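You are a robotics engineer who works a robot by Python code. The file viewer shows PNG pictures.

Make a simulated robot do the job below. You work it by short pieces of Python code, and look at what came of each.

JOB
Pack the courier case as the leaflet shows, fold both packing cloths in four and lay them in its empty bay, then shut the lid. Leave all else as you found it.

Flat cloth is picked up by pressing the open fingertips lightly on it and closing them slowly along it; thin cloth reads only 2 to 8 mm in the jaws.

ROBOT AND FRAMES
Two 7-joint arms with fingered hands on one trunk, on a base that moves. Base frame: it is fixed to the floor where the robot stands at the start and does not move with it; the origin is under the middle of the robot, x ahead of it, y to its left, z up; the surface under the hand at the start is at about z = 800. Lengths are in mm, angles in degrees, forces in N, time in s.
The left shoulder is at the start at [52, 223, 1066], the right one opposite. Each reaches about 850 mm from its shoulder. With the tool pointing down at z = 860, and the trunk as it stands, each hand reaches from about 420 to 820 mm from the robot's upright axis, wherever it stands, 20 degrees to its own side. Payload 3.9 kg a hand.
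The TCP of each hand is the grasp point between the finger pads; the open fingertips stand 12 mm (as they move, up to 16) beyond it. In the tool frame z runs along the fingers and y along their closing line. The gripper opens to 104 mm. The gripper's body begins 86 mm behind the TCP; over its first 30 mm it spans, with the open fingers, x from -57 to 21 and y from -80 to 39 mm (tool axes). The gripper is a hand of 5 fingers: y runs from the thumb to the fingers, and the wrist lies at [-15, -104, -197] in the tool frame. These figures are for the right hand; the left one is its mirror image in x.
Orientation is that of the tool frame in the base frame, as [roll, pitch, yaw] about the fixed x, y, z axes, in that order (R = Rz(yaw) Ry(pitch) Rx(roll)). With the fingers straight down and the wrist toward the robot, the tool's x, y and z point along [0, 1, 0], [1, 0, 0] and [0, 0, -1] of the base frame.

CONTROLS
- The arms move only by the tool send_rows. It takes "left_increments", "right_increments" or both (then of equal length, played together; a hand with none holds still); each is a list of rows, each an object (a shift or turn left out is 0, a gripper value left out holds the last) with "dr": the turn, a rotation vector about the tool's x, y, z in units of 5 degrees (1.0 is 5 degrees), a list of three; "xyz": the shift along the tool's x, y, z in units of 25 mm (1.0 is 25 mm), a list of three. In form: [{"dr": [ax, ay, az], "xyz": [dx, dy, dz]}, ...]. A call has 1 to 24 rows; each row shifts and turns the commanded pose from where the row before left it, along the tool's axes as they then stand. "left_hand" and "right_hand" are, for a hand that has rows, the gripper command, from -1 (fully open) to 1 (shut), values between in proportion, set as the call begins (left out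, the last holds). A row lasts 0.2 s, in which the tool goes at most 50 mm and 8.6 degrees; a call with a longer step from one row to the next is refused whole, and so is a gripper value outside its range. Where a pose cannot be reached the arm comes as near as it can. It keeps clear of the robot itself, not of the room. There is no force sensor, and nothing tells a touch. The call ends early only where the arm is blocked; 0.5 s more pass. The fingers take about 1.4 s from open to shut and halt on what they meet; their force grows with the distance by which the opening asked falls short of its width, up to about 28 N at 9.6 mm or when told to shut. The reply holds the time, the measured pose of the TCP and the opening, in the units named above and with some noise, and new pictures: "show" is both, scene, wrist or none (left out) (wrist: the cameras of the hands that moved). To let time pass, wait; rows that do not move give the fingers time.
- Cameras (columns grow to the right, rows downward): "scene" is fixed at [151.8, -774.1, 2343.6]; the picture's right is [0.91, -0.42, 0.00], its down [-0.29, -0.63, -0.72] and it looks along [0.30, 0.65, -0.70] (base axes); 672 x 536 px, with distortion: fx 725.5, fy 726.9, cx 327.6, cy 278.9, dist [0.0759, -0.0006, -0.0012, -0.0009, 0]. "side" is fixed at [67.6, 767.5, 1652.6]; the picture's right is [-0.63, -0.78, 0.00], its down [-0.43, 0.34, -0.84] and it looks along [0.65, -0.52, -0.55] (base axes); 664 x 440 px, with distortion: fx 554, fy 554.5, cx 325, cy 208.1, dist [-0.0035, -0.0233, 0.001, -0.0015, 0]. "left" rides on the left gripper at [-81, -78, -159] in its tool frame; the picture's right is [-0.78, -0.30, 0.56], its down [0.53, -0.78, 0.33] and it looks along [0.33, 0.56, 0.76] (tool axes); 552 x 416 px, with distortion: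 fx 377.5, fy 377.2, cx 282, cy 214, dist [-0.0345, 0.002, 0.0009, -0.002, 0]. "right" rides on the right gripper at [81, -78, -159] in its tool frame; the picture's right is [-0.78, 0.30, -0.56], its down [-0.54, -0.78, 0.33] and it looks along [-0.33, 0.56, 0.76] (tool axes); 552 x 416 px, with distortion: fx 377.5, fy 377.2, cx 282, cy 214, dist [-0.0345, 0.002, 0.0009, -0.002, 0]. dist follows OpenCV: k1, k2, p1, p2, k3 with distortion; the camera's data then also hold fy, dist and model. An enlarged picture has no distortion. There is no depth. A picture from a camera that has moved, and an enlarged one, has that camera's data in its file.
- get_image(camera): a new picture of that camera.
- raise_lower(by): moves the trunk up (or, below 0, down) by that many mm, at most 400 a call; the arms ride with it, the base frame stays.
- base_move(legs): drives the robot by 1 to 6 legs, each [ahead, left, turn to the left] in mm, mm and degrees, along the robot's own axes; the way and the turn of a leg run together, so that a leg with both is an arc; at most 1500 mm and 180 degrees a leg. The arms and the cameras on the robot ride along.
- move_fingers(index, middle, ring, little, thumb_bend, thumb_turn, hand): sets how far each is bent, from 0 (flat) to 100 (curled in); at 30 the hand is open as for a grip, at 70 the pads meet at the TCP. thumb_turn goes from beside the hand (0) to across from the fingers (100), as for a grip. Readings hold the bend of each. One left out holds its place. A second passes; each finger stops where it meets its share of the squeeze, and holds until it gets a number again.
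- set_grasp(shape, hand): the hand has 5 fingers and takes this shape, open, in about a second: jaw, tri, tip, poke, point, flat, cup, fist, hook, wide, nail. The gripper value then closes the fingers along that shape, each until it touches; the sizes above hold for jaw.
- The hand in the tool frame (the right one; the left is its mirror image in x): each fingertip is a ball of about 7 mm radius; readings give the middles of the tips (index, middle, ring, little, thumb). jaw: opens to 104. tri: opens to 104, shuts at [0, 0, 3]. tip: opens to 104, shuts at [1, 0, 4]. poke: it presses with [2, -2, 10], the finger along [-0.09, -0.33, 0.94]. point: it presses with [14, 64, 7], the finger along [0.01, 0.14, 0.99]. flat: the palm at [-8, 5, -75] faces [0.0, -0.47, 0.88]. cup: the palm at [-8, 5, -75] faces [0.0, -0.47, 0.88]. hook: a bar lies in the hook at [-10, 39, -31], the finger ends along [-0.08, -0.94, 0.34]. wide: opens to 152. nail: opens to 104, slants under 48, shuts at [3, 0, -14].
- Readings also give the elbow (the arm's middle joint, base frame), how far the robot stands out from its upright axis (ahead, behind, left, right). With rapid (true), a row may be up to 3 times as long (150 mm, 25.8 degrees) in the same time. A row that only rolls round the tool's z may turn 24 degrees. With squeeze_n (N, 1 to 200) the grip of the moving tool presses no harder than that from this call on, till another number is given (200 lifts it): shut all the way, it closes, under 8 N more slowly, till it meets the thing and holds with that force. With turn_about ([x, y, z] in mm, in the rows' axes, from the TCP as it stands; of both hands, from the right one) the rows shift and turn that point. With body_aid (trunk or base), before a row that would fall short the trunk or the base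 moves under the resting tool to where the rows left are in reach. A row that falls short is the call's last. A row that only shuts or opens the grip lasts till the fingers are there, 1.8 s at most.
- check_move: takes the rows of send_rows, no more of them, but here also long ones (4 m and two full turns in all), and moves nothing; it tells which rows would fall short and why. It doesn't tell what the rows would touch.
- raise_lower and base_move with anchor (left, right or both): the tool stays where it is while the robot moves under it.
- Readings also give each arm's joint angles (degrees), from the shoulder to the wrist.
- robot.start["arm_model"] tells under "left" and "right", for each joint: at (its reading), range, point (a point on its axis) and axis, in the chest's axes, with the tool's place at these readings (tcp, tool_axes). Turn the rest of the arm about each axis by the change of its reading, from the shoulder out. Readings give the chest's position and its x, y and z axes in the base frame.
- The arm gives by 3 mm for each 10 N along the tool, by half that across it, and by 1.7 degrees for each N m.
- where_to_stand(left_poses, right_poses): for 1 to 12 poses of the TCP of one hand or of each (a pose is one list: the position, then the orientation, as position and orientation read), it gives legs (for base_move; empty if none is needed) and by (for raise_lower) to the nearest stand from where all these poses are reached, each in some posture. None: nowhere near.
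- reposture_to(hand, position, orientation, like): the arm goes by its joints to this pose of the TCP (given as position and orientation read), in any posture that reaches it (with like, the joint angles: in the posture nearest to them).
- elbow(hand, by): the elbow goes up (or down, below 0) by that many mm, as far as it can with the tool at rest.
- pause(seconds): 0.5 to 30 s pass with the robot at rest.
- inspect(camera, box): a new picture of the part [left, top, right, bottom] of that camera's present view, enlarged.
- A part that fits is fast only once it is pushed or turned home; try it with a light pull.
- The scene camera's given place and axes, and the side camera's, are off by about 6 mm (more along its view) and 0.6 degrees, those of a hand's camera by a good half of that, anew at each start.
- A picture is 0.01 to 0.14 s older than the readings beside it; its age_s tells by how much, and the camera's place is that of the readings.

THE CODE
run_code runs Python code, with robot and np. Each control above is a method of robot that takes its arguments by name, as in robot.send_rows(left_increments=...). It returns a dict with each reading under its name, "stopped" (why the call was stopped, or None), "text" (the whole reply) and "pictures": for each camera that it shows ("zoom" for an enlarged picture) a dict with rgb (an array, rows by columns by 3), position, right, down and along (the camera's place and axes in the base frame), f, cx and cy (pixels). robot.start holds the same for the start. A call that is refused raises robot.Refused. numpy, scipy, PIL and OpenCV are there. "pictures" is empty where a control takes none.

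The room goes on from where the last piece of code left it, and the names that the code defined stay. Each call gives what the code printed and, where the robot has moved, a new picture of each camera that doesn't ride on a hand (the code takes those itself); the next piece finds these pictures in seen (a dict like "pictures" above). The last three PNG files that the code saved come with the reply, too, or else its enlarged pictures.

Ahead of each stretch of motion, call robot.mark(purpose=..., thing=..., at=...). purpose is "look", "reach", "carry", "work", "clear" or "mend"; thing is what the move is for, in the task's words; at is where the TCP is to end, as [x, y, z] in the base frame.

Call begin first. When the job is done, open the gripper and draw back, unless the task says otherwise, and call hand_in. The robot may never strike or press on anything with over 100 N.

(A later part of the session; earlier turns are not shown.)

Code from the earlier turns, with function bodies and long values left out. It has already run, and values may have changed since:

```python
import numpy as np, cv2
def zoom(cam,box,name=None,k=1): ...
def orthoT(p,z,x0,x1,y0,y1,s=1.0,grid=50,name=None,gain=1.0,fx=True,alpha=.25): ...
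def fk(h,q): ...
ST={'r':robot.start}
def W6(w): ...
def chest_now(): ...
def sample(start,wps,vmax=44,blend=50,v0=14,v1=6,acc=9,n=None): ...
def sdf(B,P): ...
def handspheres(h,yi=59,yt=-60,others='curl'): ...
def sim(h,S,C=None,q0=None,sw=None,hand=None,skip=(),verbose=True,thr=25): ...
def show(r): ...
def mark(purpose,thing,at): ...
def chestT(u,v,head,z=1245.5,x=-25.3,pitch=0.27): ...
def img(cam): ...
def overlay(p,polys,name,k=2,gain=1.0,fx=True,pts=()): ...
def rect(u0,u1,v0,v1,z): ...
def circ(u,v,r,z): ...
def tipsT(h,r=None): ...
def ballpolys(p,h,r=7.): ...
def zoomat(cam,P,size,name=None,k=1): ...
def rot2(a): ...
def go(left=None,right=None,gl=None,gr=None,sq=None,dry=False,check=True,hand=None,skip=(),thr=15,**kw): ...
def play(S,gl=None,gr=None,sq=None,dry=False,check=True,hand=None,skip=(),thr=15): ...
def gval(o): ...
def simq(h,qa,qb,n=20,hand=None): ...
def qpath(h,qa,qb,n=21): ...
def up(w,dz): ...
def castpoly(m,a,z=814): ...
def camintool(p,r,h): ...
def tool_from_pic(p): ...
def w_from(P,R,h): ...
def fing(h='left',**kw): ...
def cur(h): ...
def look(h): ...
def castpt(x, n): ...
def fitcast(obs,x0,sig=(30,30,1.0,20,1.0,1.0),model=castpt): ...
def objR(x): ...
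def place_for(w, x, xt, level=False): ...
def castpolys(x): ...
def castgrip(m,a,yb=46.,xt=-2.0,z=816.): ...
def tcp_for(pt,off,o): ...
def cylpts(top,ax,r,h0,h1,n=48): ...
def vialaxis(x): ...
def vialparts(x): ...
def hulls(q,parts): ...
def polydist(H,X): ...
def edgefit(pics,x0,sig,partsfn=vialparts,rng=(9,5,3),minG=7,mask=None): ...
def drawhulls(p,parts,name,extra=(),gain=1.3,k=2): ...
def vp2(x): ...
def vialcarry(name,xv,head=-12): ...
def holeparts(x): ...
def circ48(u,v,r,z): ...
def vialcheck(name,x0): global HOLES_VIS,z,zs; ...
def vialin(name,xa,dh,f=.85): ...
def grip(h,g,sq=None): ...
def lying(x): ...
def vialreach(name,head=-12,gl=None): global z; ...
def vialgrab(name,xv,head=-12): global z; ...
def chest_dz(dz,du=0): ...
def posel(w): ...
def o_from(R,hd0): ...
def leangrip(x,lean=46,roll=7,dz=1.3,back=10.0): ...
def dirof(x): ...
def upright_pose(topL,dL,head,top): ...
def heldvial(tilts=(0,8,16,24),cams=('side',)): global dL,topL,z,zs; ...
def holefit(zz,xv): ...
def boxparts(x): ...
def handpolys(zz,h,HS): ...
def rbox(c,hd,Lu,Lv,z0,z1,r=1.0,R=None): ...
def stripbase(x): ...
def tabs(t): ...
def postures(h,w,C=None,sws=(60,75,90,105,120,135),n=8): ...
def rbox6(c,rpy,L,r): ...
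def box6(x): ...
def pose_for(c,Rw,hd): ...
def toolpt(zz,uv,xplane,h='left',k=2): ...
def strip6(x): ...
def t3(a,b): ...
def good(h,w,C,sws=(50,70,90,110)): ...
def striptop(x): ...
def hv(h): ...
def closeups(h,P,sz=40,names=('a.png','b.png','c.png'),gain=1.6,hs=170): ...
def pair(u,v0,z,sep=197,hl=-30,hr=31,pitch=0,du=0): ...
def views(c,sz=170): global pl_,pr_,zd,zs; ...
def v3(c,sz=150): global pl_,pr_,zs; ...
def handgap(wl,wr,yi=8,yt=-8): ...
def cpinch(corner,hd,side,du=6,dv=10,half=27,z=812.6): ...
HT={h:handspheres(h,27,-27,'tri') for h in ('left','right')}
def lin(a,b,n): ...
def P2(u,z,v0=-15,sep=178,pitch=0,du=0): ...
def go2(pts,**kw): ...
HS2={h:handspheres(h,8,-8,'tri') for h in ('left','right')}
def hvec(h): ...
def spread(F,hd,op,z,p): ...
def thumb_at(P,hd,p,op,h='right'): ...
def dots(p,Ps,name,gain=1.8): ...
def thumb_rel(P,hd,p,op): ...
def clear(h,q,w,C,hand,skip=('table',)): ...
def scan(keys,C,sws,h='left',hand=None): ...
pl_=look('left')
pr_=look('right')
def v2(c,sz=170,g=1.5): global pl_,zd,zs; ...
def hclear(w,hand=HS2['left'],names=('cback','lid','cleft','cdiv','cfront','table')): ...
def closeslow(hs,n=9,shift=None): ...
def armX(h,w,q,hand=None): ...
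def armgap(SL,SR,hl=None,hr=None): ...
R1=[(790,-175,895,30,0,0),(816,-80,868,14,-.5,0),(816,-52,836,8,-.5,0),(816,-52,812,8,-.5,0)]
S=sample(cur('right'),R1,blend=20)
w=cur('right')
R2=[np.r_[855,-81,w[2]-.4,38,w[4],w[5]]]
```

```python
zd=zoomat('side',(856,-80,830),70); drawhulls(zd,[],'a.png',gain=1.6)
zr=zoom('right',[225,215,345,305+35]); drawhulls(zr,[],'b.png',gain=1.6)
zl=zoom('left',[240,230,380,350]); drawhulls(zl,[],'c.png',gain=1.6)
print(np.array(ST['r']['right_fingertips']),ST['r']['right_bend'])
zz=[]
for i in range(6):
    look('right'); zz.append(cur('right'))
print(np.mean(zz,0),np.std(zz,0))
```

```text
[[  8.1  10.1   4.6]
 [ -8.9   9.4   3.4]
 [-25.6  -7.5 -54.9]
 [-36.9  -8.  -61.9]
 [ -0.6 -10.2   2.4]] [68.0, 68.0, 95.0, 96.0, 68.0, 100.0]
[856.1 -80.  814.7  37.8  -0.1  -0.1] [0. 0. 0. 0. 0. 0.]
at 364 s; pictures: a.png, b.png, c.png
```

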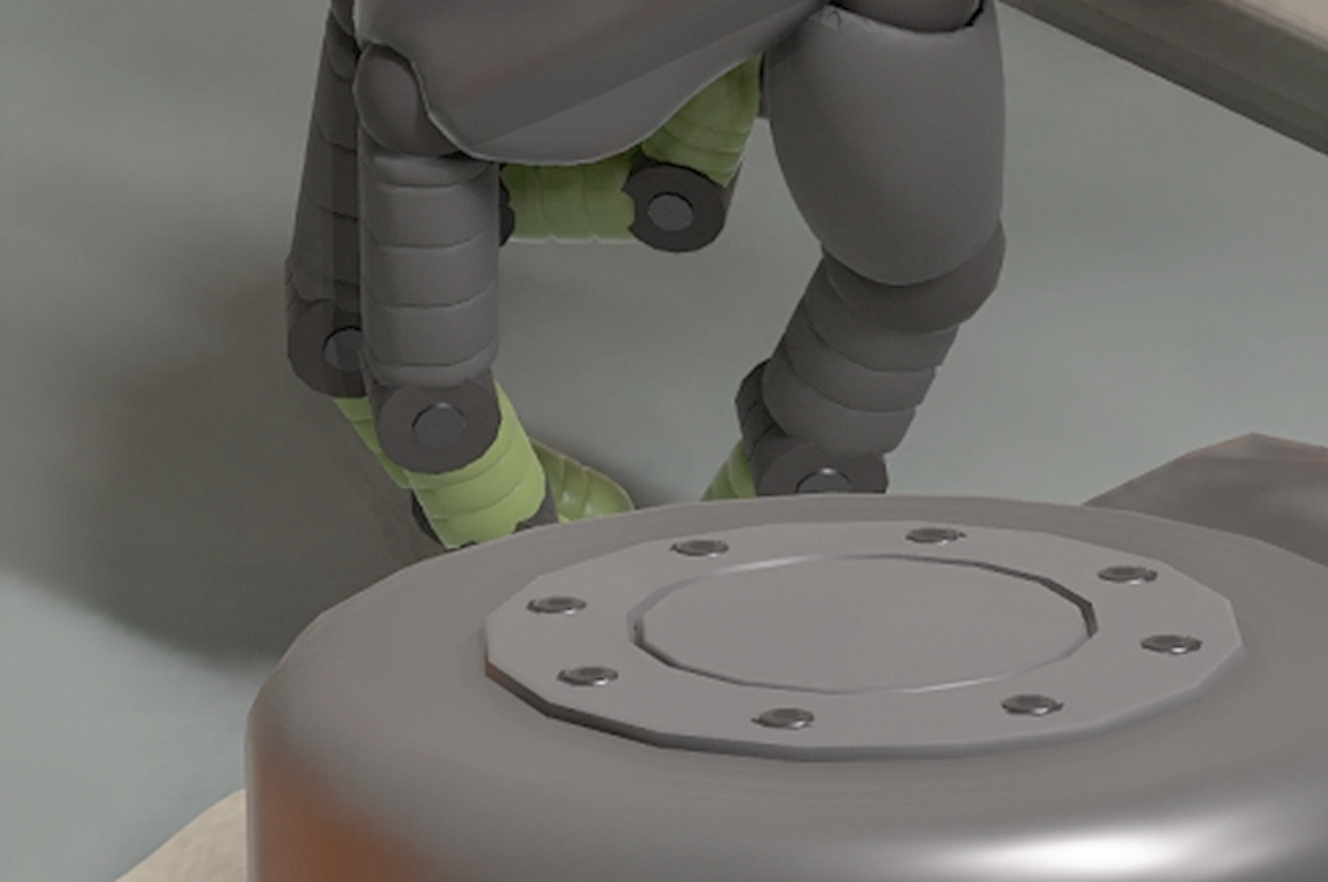

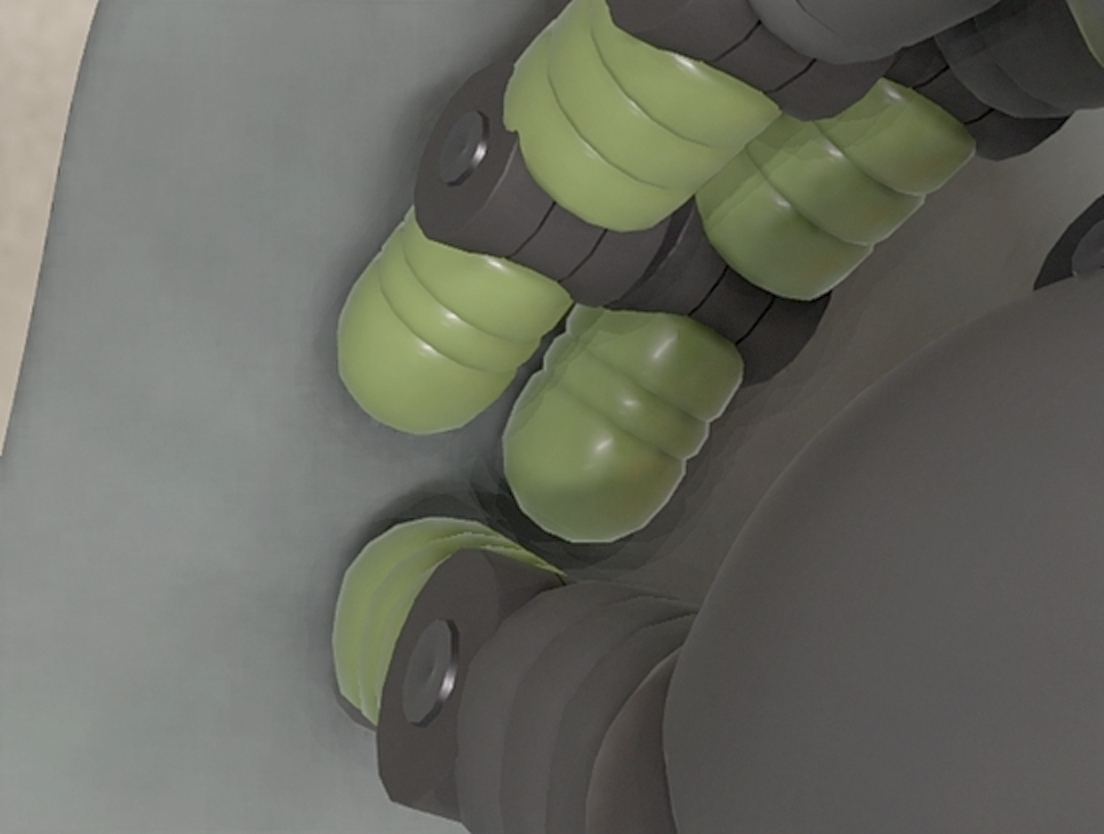

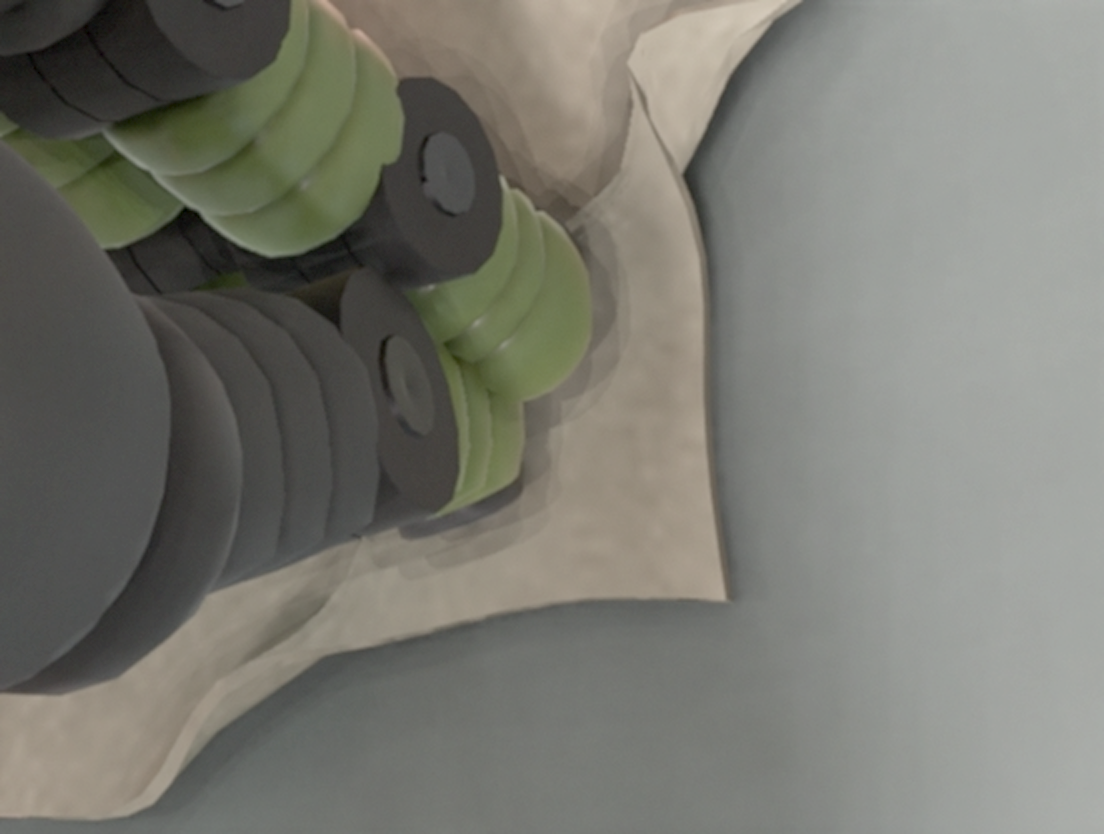

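```python
import re
def cmdz(h):
    out=[]
    for k in range(5):
        d=k*.2
        t=robot.check_move(**{h+'_increments':[{'xyz':[0,0,-d/25]}]})['text']
        a=np.array(eval(re.search(r'\(base frame\): (\[\[.*?\]\])',t).group(1))); out.append(a[:,2]-d)
    return np.mean(out,0)
for h in ('left','right'):
    print(h,'commanded tips z',cmdz(h),'measured',tipsT(h)[:,2],np.array(ST['r'][h+'_fingertips'])[:,2])
```

```text
left commanded tips z [808.4 806.4 877.6 882.6 807.6] measured [810.3 808.9 879.6 885.  809.1] [  2.9   4.4 -66.1 -71.4   4.2]
right commanded tips z [809.8 809.8 868.8 875.8 811.8] measured [809.  810.2 868.5 875.5 811.2] [  4.6   3.4 -54.9 -61.9   2.4]
at 364 s; pictures: scene, side
```

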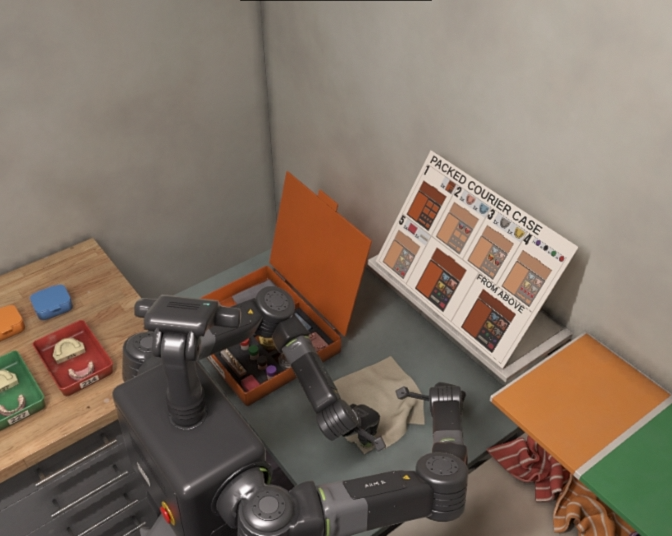

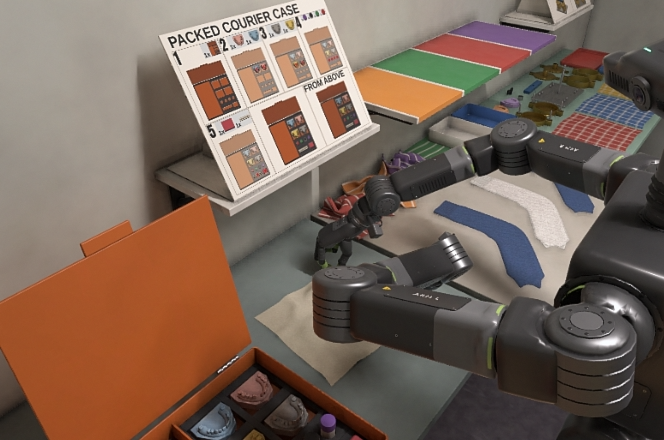

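```python
w=cur('right'); z0=w[2]-2.6
R1=[np.r_[850,-76,w[2]+14,32,w[4],w[5]],np.r_[820,-55,w[2]+14,14,w[4],w[5]],np.r_[816,-52,z0,12,w[4],w[5]]]
mark('mend','beige packing cloth, far right corner',R1[-1])
r=go(right=R1,blend=12,vmax=24,v0=10,v1=3,acc=7)
look('right'); print(cmdz('right'),tipsT('right')[:,2],np.array(ST['r']['right_fingertips'])[[0,1,4]].tolist())
cz=cmdz('right')[:2].mean()
if 806<cz<808.2:
    w=cur('right'); R2=[np.r_[855,-81,w[2],38,w[4],w[5]]]
    mark('work','beige packing cloth: spread it flat',R2[-1])
    r=go(right=R2,vmax=14,v0=6,v1=5,acc=5)
    print(cmdz('right'),tipsT('right')[:,2])
v3((770,20,810),150)
a=orthoT(pl_,802,590,940,-130,240,s=2.6,gain=1.2,name='a.png'); b=orthoT(pr_,802,590,940,-130,240,s=2.6,gain=1.2,name='b.png')
```

```text
t=365.6 rows=8 stopped=None
 right: [814.3 -53.  813.4  12.   -0.2   0.2] err [-1.7 -1.   1.3 -0.  -0.1  0.3] open 6.4 q [  86   21 -110   83   48  -49   73] sw 104 elbow [ 575.  -331.  1131.8]
[807.2 807.2 866.2 873.2 809.2] [809.3 809.9 868.2 875.2 811. ] [[8.6, 8.1, 4.1], [-8.9, 9.4, 3.4], [-0.6, -10.2, 2.4]]
t=368.6 rows=12 stopped=None
 right: [855.  -79.6 812.9  37.7  -0.2   0.1] err [ 0.   1.4  0.8 -0.3  0.1  0. ] open 3.2 q [  86   23 -112   68   84  -30   15] sw 108 elbow [ 571.4 -338.9 1136.1]
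[808.2 808.2 870.2 876.4 809.2] [810.1 809.6 872.1 877.5 811.4]
at 369 s; pictures: scene, side, c.png, a.png, b.png
```

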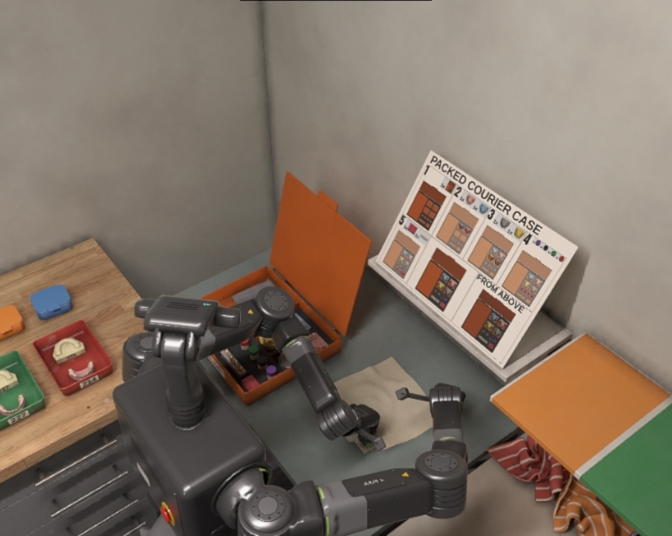

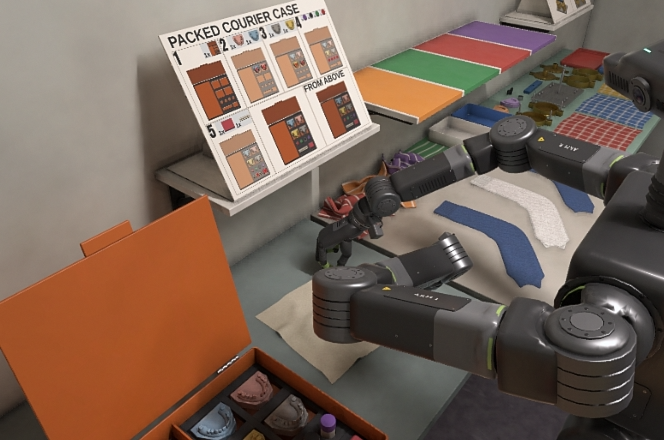

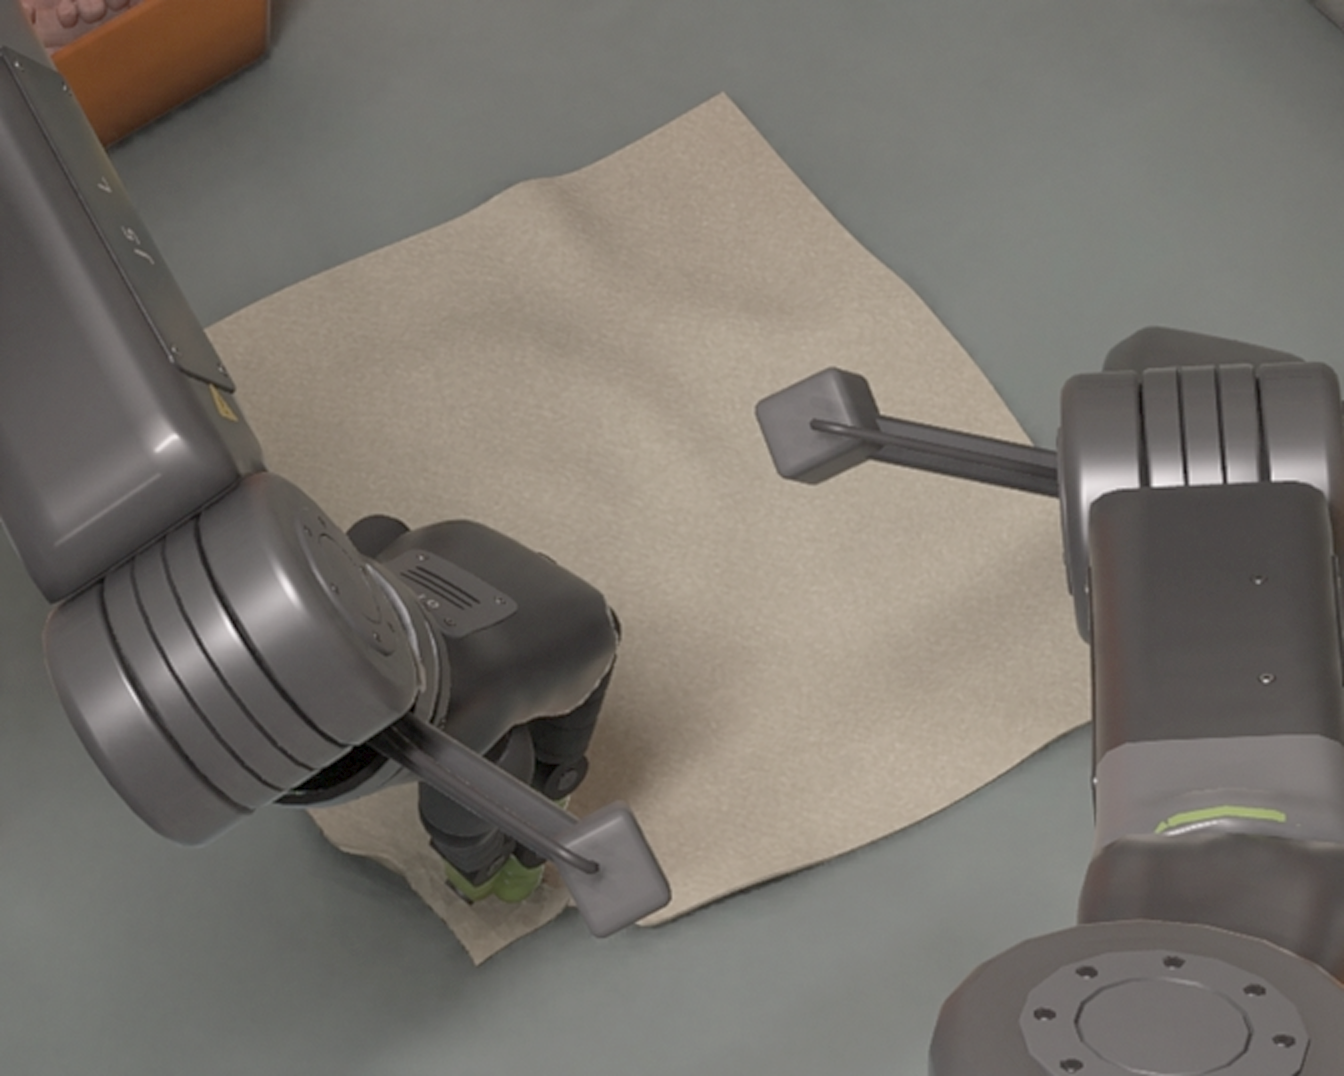

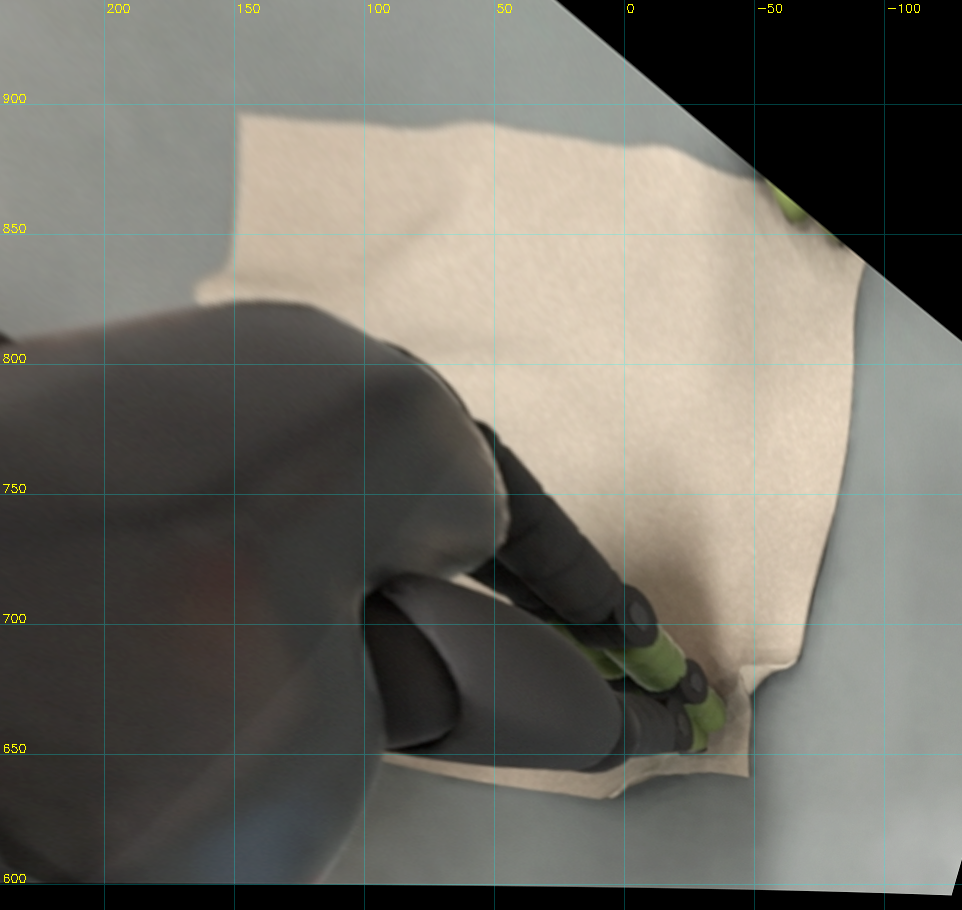

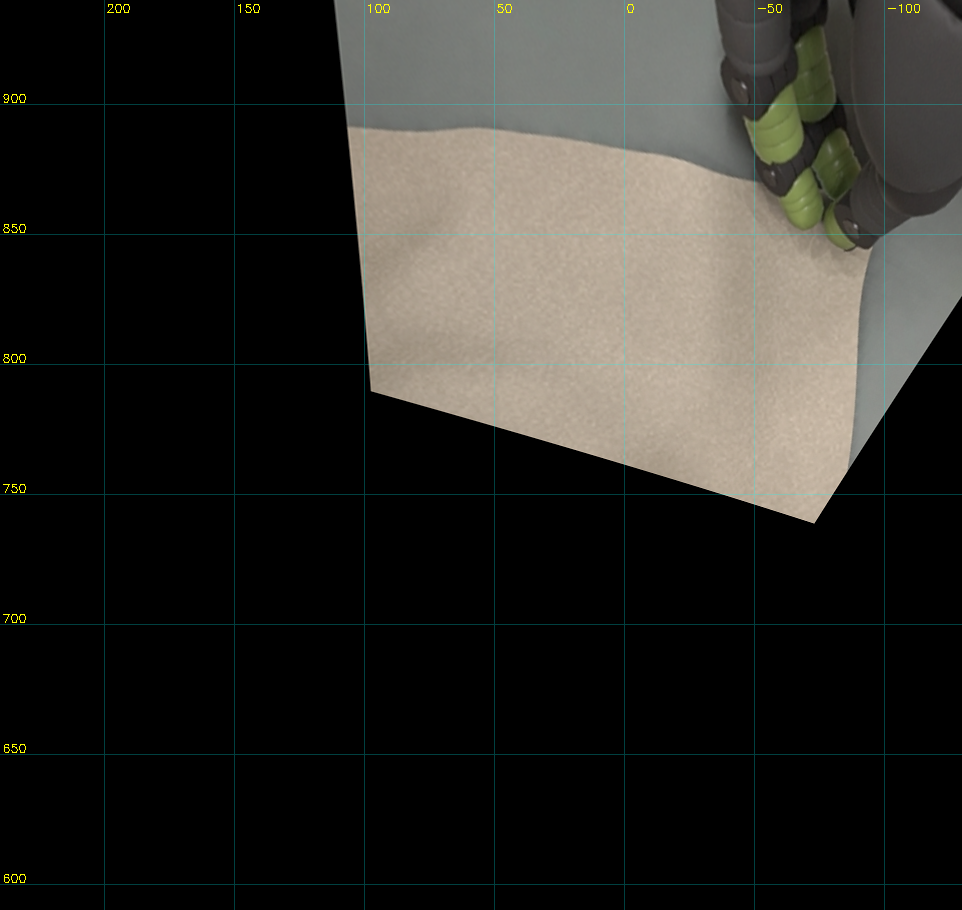

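```python
w=cur('left')
L=[np.r_[w[0],w[1],835,w[3:]],np.r_[w[0]+2,w[1]+12,856,10,0,0]]
mark('clear','beige packing cloth, near corner',L[-1])
r=go(left=L,gl=gval(10),sq=25,vmax=16,v0=5,v1=6,acc=6,blend=10)
v3((670,-20,810),90)
zl=zoom('left',[260,215,460,365]); drawhulls(zl,[],'b.png',gain=1.4)
a=orthoT(pl_,802,590,760,-120,80,s=5,gain=1.2,name='a.png')
```

```text
t=370.9 rows=5 stopped=None
 left: [661.9 -15.8 854.9  10.4  -0.3  -0.1] err [ 0.2  1.  -1.1  0.4 -0.3 -0.1] open 10.8 q [  84   14 -104  110   42  -92  113] sw 95 elbow [ 581.9  274.3 1116.4]
at 371 s; pictures: scene, side, c.png, b.png, a.png
```

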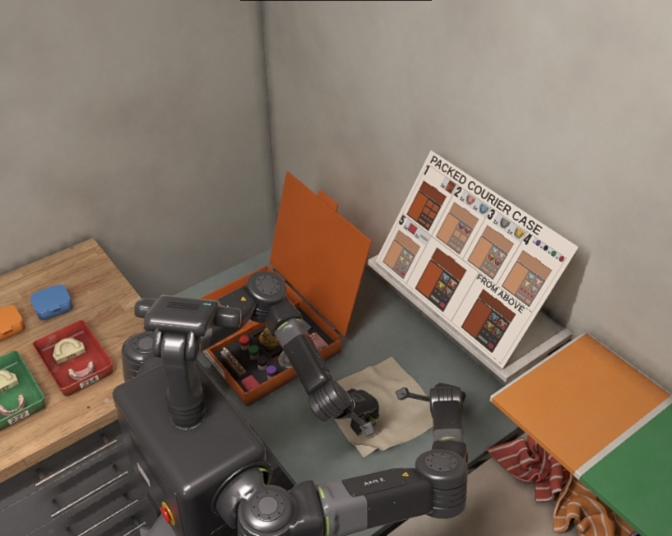

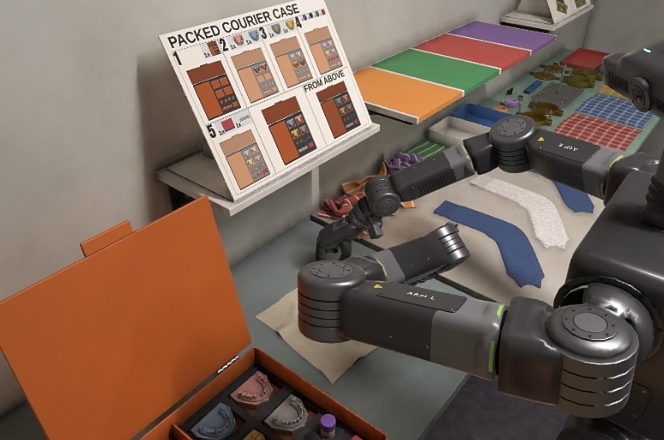

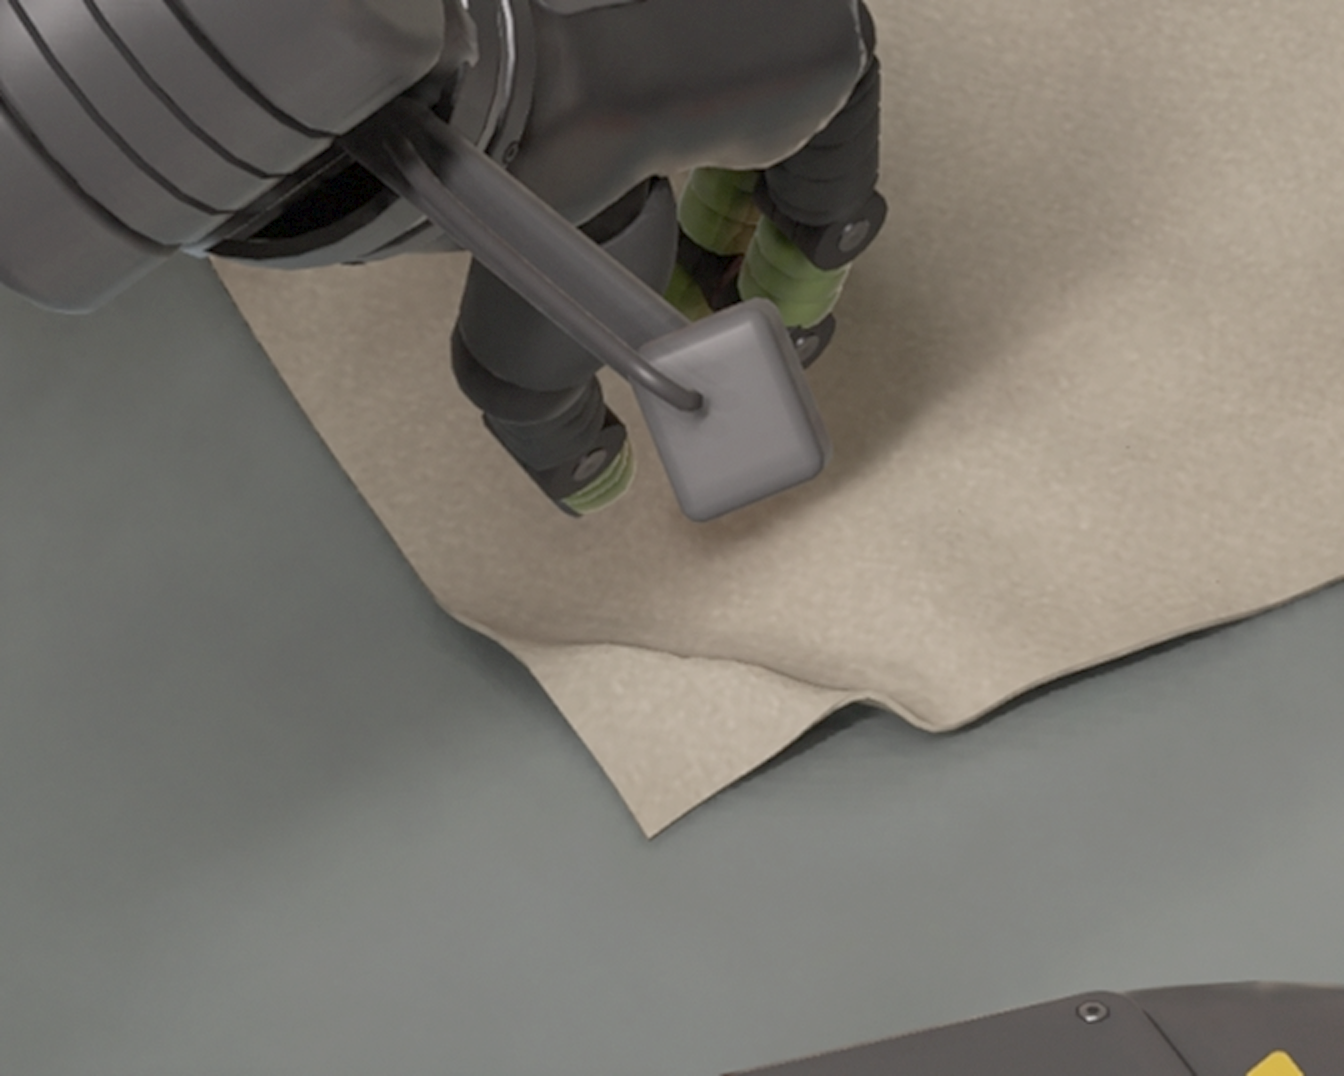

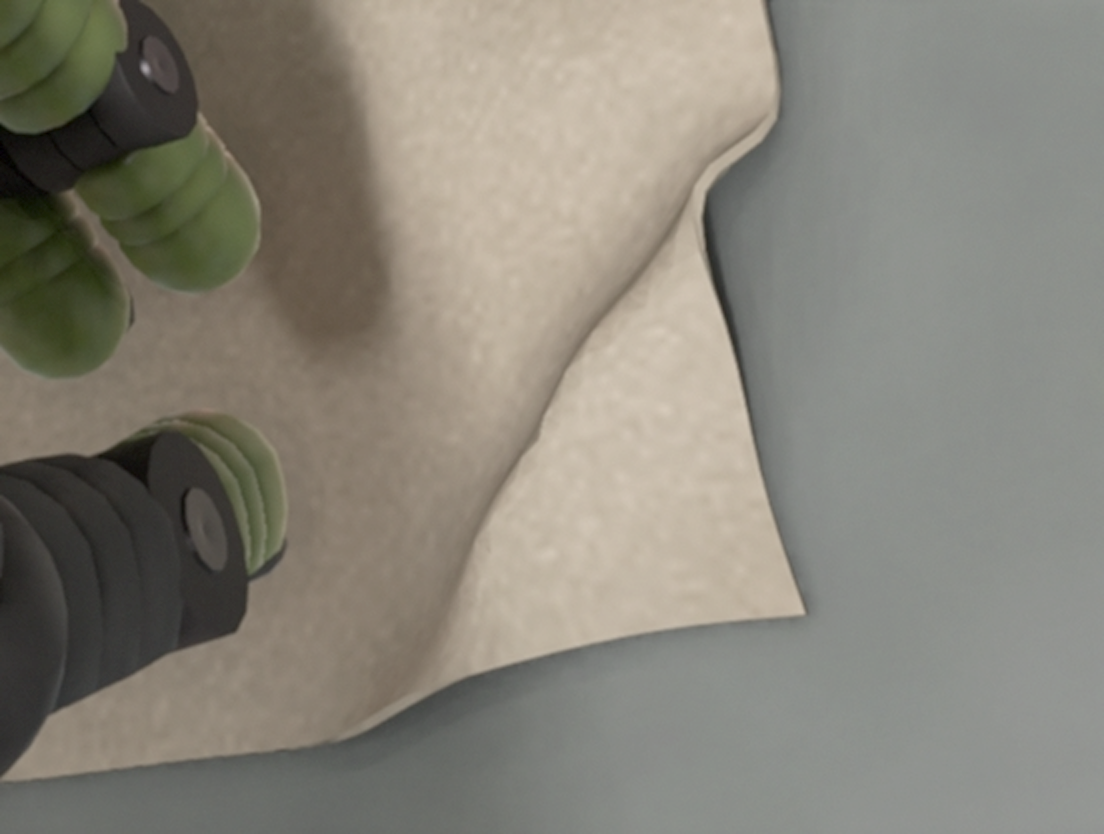

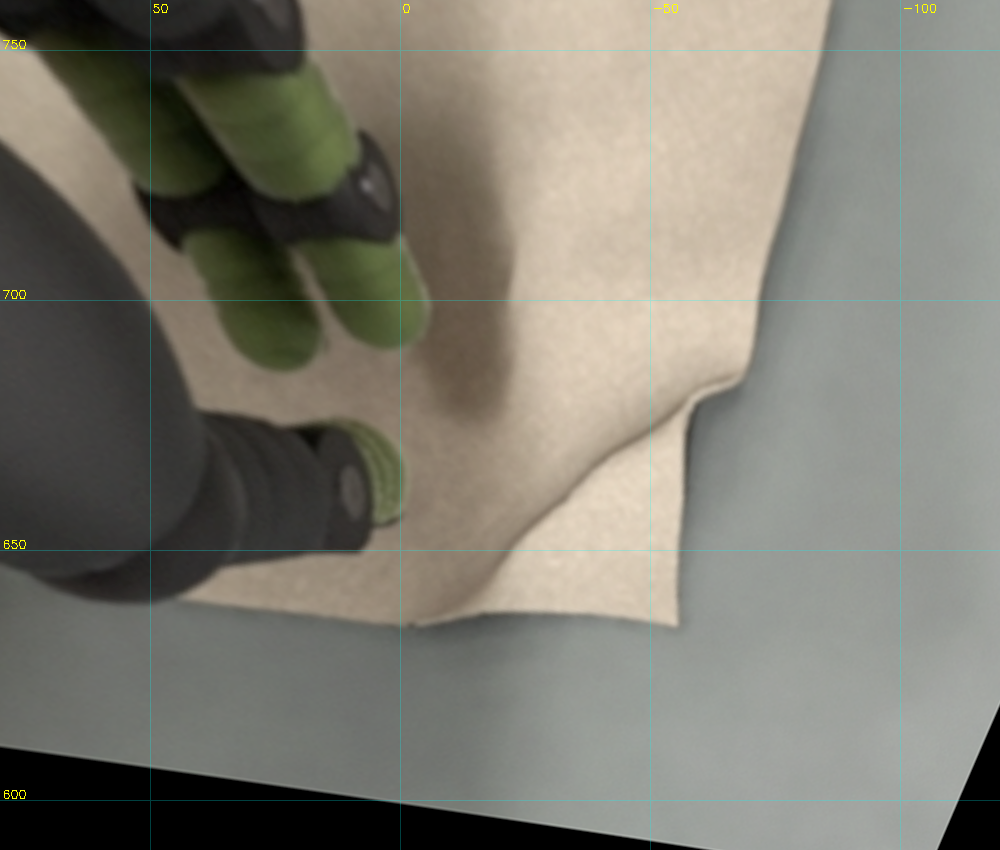

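```python
zs=zoomat('scene',(760,40,805),170); zd=zoomat('side',(770,100,805),220)
pr_=look('right')
a=orthoT(zs,802,590,940,-130,240,s=2.6,gain=1.3,name='a.png')
b=orthoT(zd,802,590,940,-130,240,s=2.6,gain=1.3,name='b.png')
drawhulls(zd,[],'c.png')
```

```text
at 371 s; pictures: a.png, b.png, c.png
```

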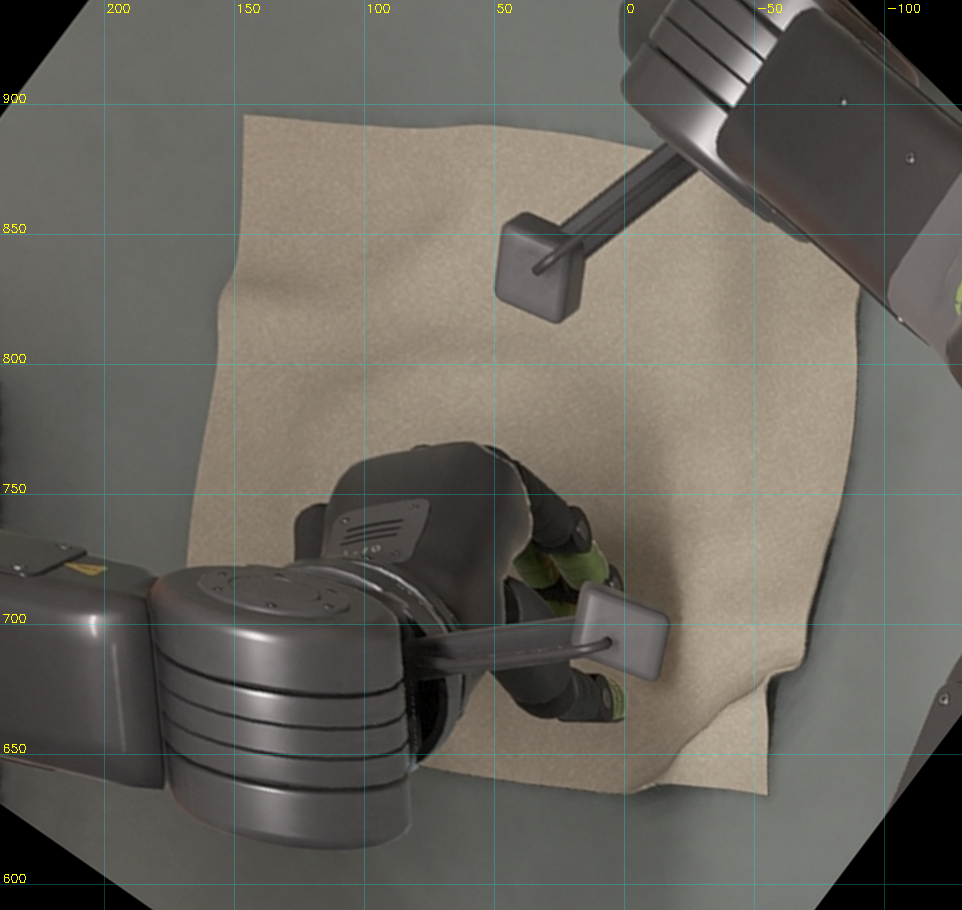

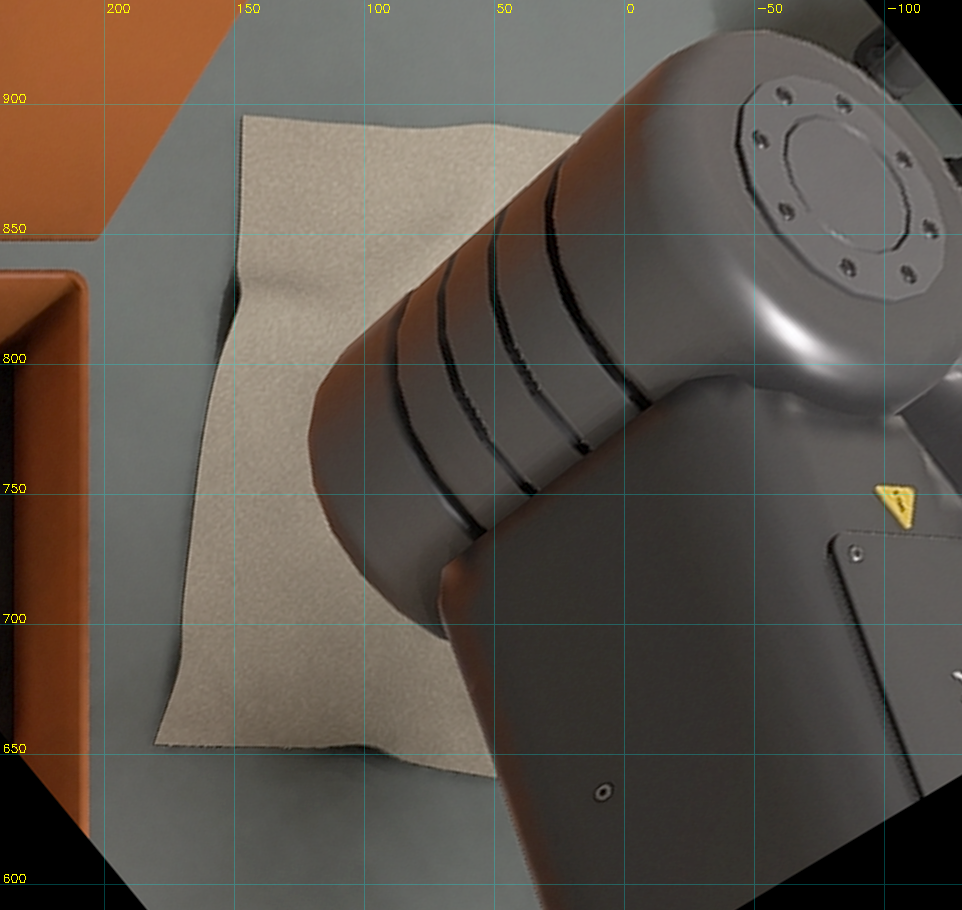

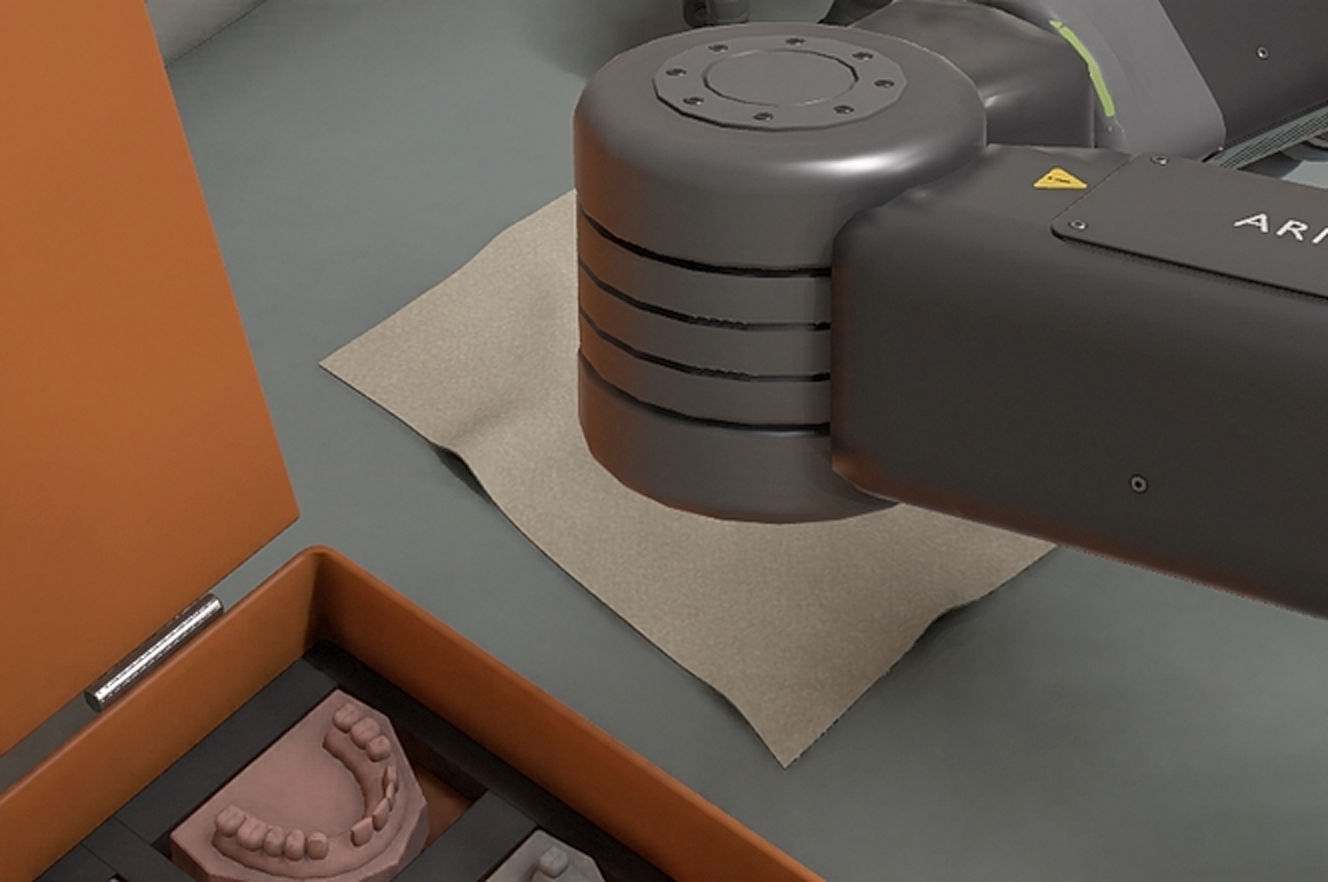

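```python
wL=np.array([773.4,143.2,811,-24,-.3,0]); wR=np.array([748.6,-64.2,811,8,-.3,1.5])
print(handgap(wL,wR,33,-33),handgap(wL+[-.8,-6,0,0,0,0],wR+[.8,6,0,0,0,0]))
w=cur('right')
L=[(715,85,865,-12,0,0),np.r_[wL[:2],838,wL[3:]]]
R=[np.r_[w[0],w[1],840,w[3:]],(800,-85,860,22,0,0),np.r_[wR[:2],838,wR[3:]]]
kw=dict(vmax=30,v0=8,v1=6,acc=8,blend=25)
n=max(len(sample(cur('left'),L,**kw)),len(sample(cur('right'),R,**kw)))-1
SL,SR=sample(cur('left'),L,n=n,**kw),sample(cur('right'),R,n=n,**kw)
print(n,armgap(SL,SR))
sim('left',SL,hand=HT['left'],thr=30,skip=('table','beige_cloth'));sim('right',SR,hand=HT['right'],thr=30,skip=('table','beige_cloth'));
print(np.round(SR[:4],1))
```

```text
(40.9, 'cam', 'cam') (28.9, 'cam', 'cam')
10 (27.0, 7, 'cam', 'cam')
left n=10 margin(24, 'j6', 0) fails[] q_end [ 80  45 -97  99  52 -46  45] {}
right n=10 margin(32, 'j3', 8) fails[] q_end [  92   26 -115  102   43  -57   90] {}
[[854.6 -80.9 812.6  37.9  -0.1  -0. ]
 [854.5 -80.9 821.9  37.8  -0.1  -0. ]
 [850.8 -81.2 835.9  36.8  -0.1  -0. ]
 [838.3 -82.1 846.   33.1  -0.1  -0. ]]
at 371 s; pictures: none, as the robot has not moved
```

```python
mark('reach','beige packing cloth, middles of both side edges',wL)
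r=play({'left':SL[:3],'right':SR[:3]})
r=play({'left':SL[2:],'right':SR[2:]},gl=gval(52),gr=gval(52),sq=25)
v3((760,40,810),170)
print(cur('left'),cur('right'),cmdz('left'),cmdz('right'),tipsT('left')[[0,1,4]],tipsT('right')[[0,1,4]])
a=orthoT(pl_,802,590,940,-130,240,s=2.6,gain=1.2,name='a.png'); b=orthoT(pr_,802,590,940,-130,240,s=2.6,gain=1.2,name='b.png')
c=orthoT(zs,802,590,940,-130,240,s=2.6,gain=1.3,name='c.png')
```

```text
t=371.8 rows=2 stopped=None
 left: [673.2   6.9 857.2   5.1  -0.   -0.1] err [-0.8  0.4  0.  -0.2  0.2  0.1] open 10.8 q [  86   19 -106  113   41  -85  108] sw 98 elbow [ 579.5  304.8 1132.4]
 right: [850.8 -80.7 834.6  36.6  -0.3   0. ] err [ 0.   0.5 -1.3 -0.2 -0.2  0. ] open 5.5 q [  90   24 -114   72   83  -31   20] sw 110 elbow [ 572.4 -343.8 1153.3]
t=374.7 rows=8 stopped=None
 left: [773.3 144.8 837.2 -24.3  -0.2   0. ] err [-0.1  1.6 -0.8 -0.3  0.1  0. ] open 50.0 q [  92   42 -115   99   53  -38   55] sw 108 elbow [ 523.3  422.9 1166.1]
 right: [748.9 -62.9 837.5   8.1  -0.5   1.4] err [ 0.3  1.3 -0.5  0.1 -0.2 -0.1] open 50.7 q [  90   28 -112  102   42  -59   88] sw 105 elbow [ 565.1 -366.4 1155.7]
[773.8 144.7 836.6 -24.3  -0.1   0. ] [747.8 -62.7 837.1   8.2  -0.5   1.3] [833.4 833.4 892.6 899.8 834.8] [832.4 832.  891.8 897.6 833.6] [[799.6 123.3 833.7]
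 [806.7 137.8 832.9]
 [742.  159.3 834.6]] [[780.2 -49.  832.9]
 [782.8 -67.2 832.6]
 [714.6 -68.1 834.7]]
at 375 s; pictures: scene, side, a.png, b.png, c.png
```

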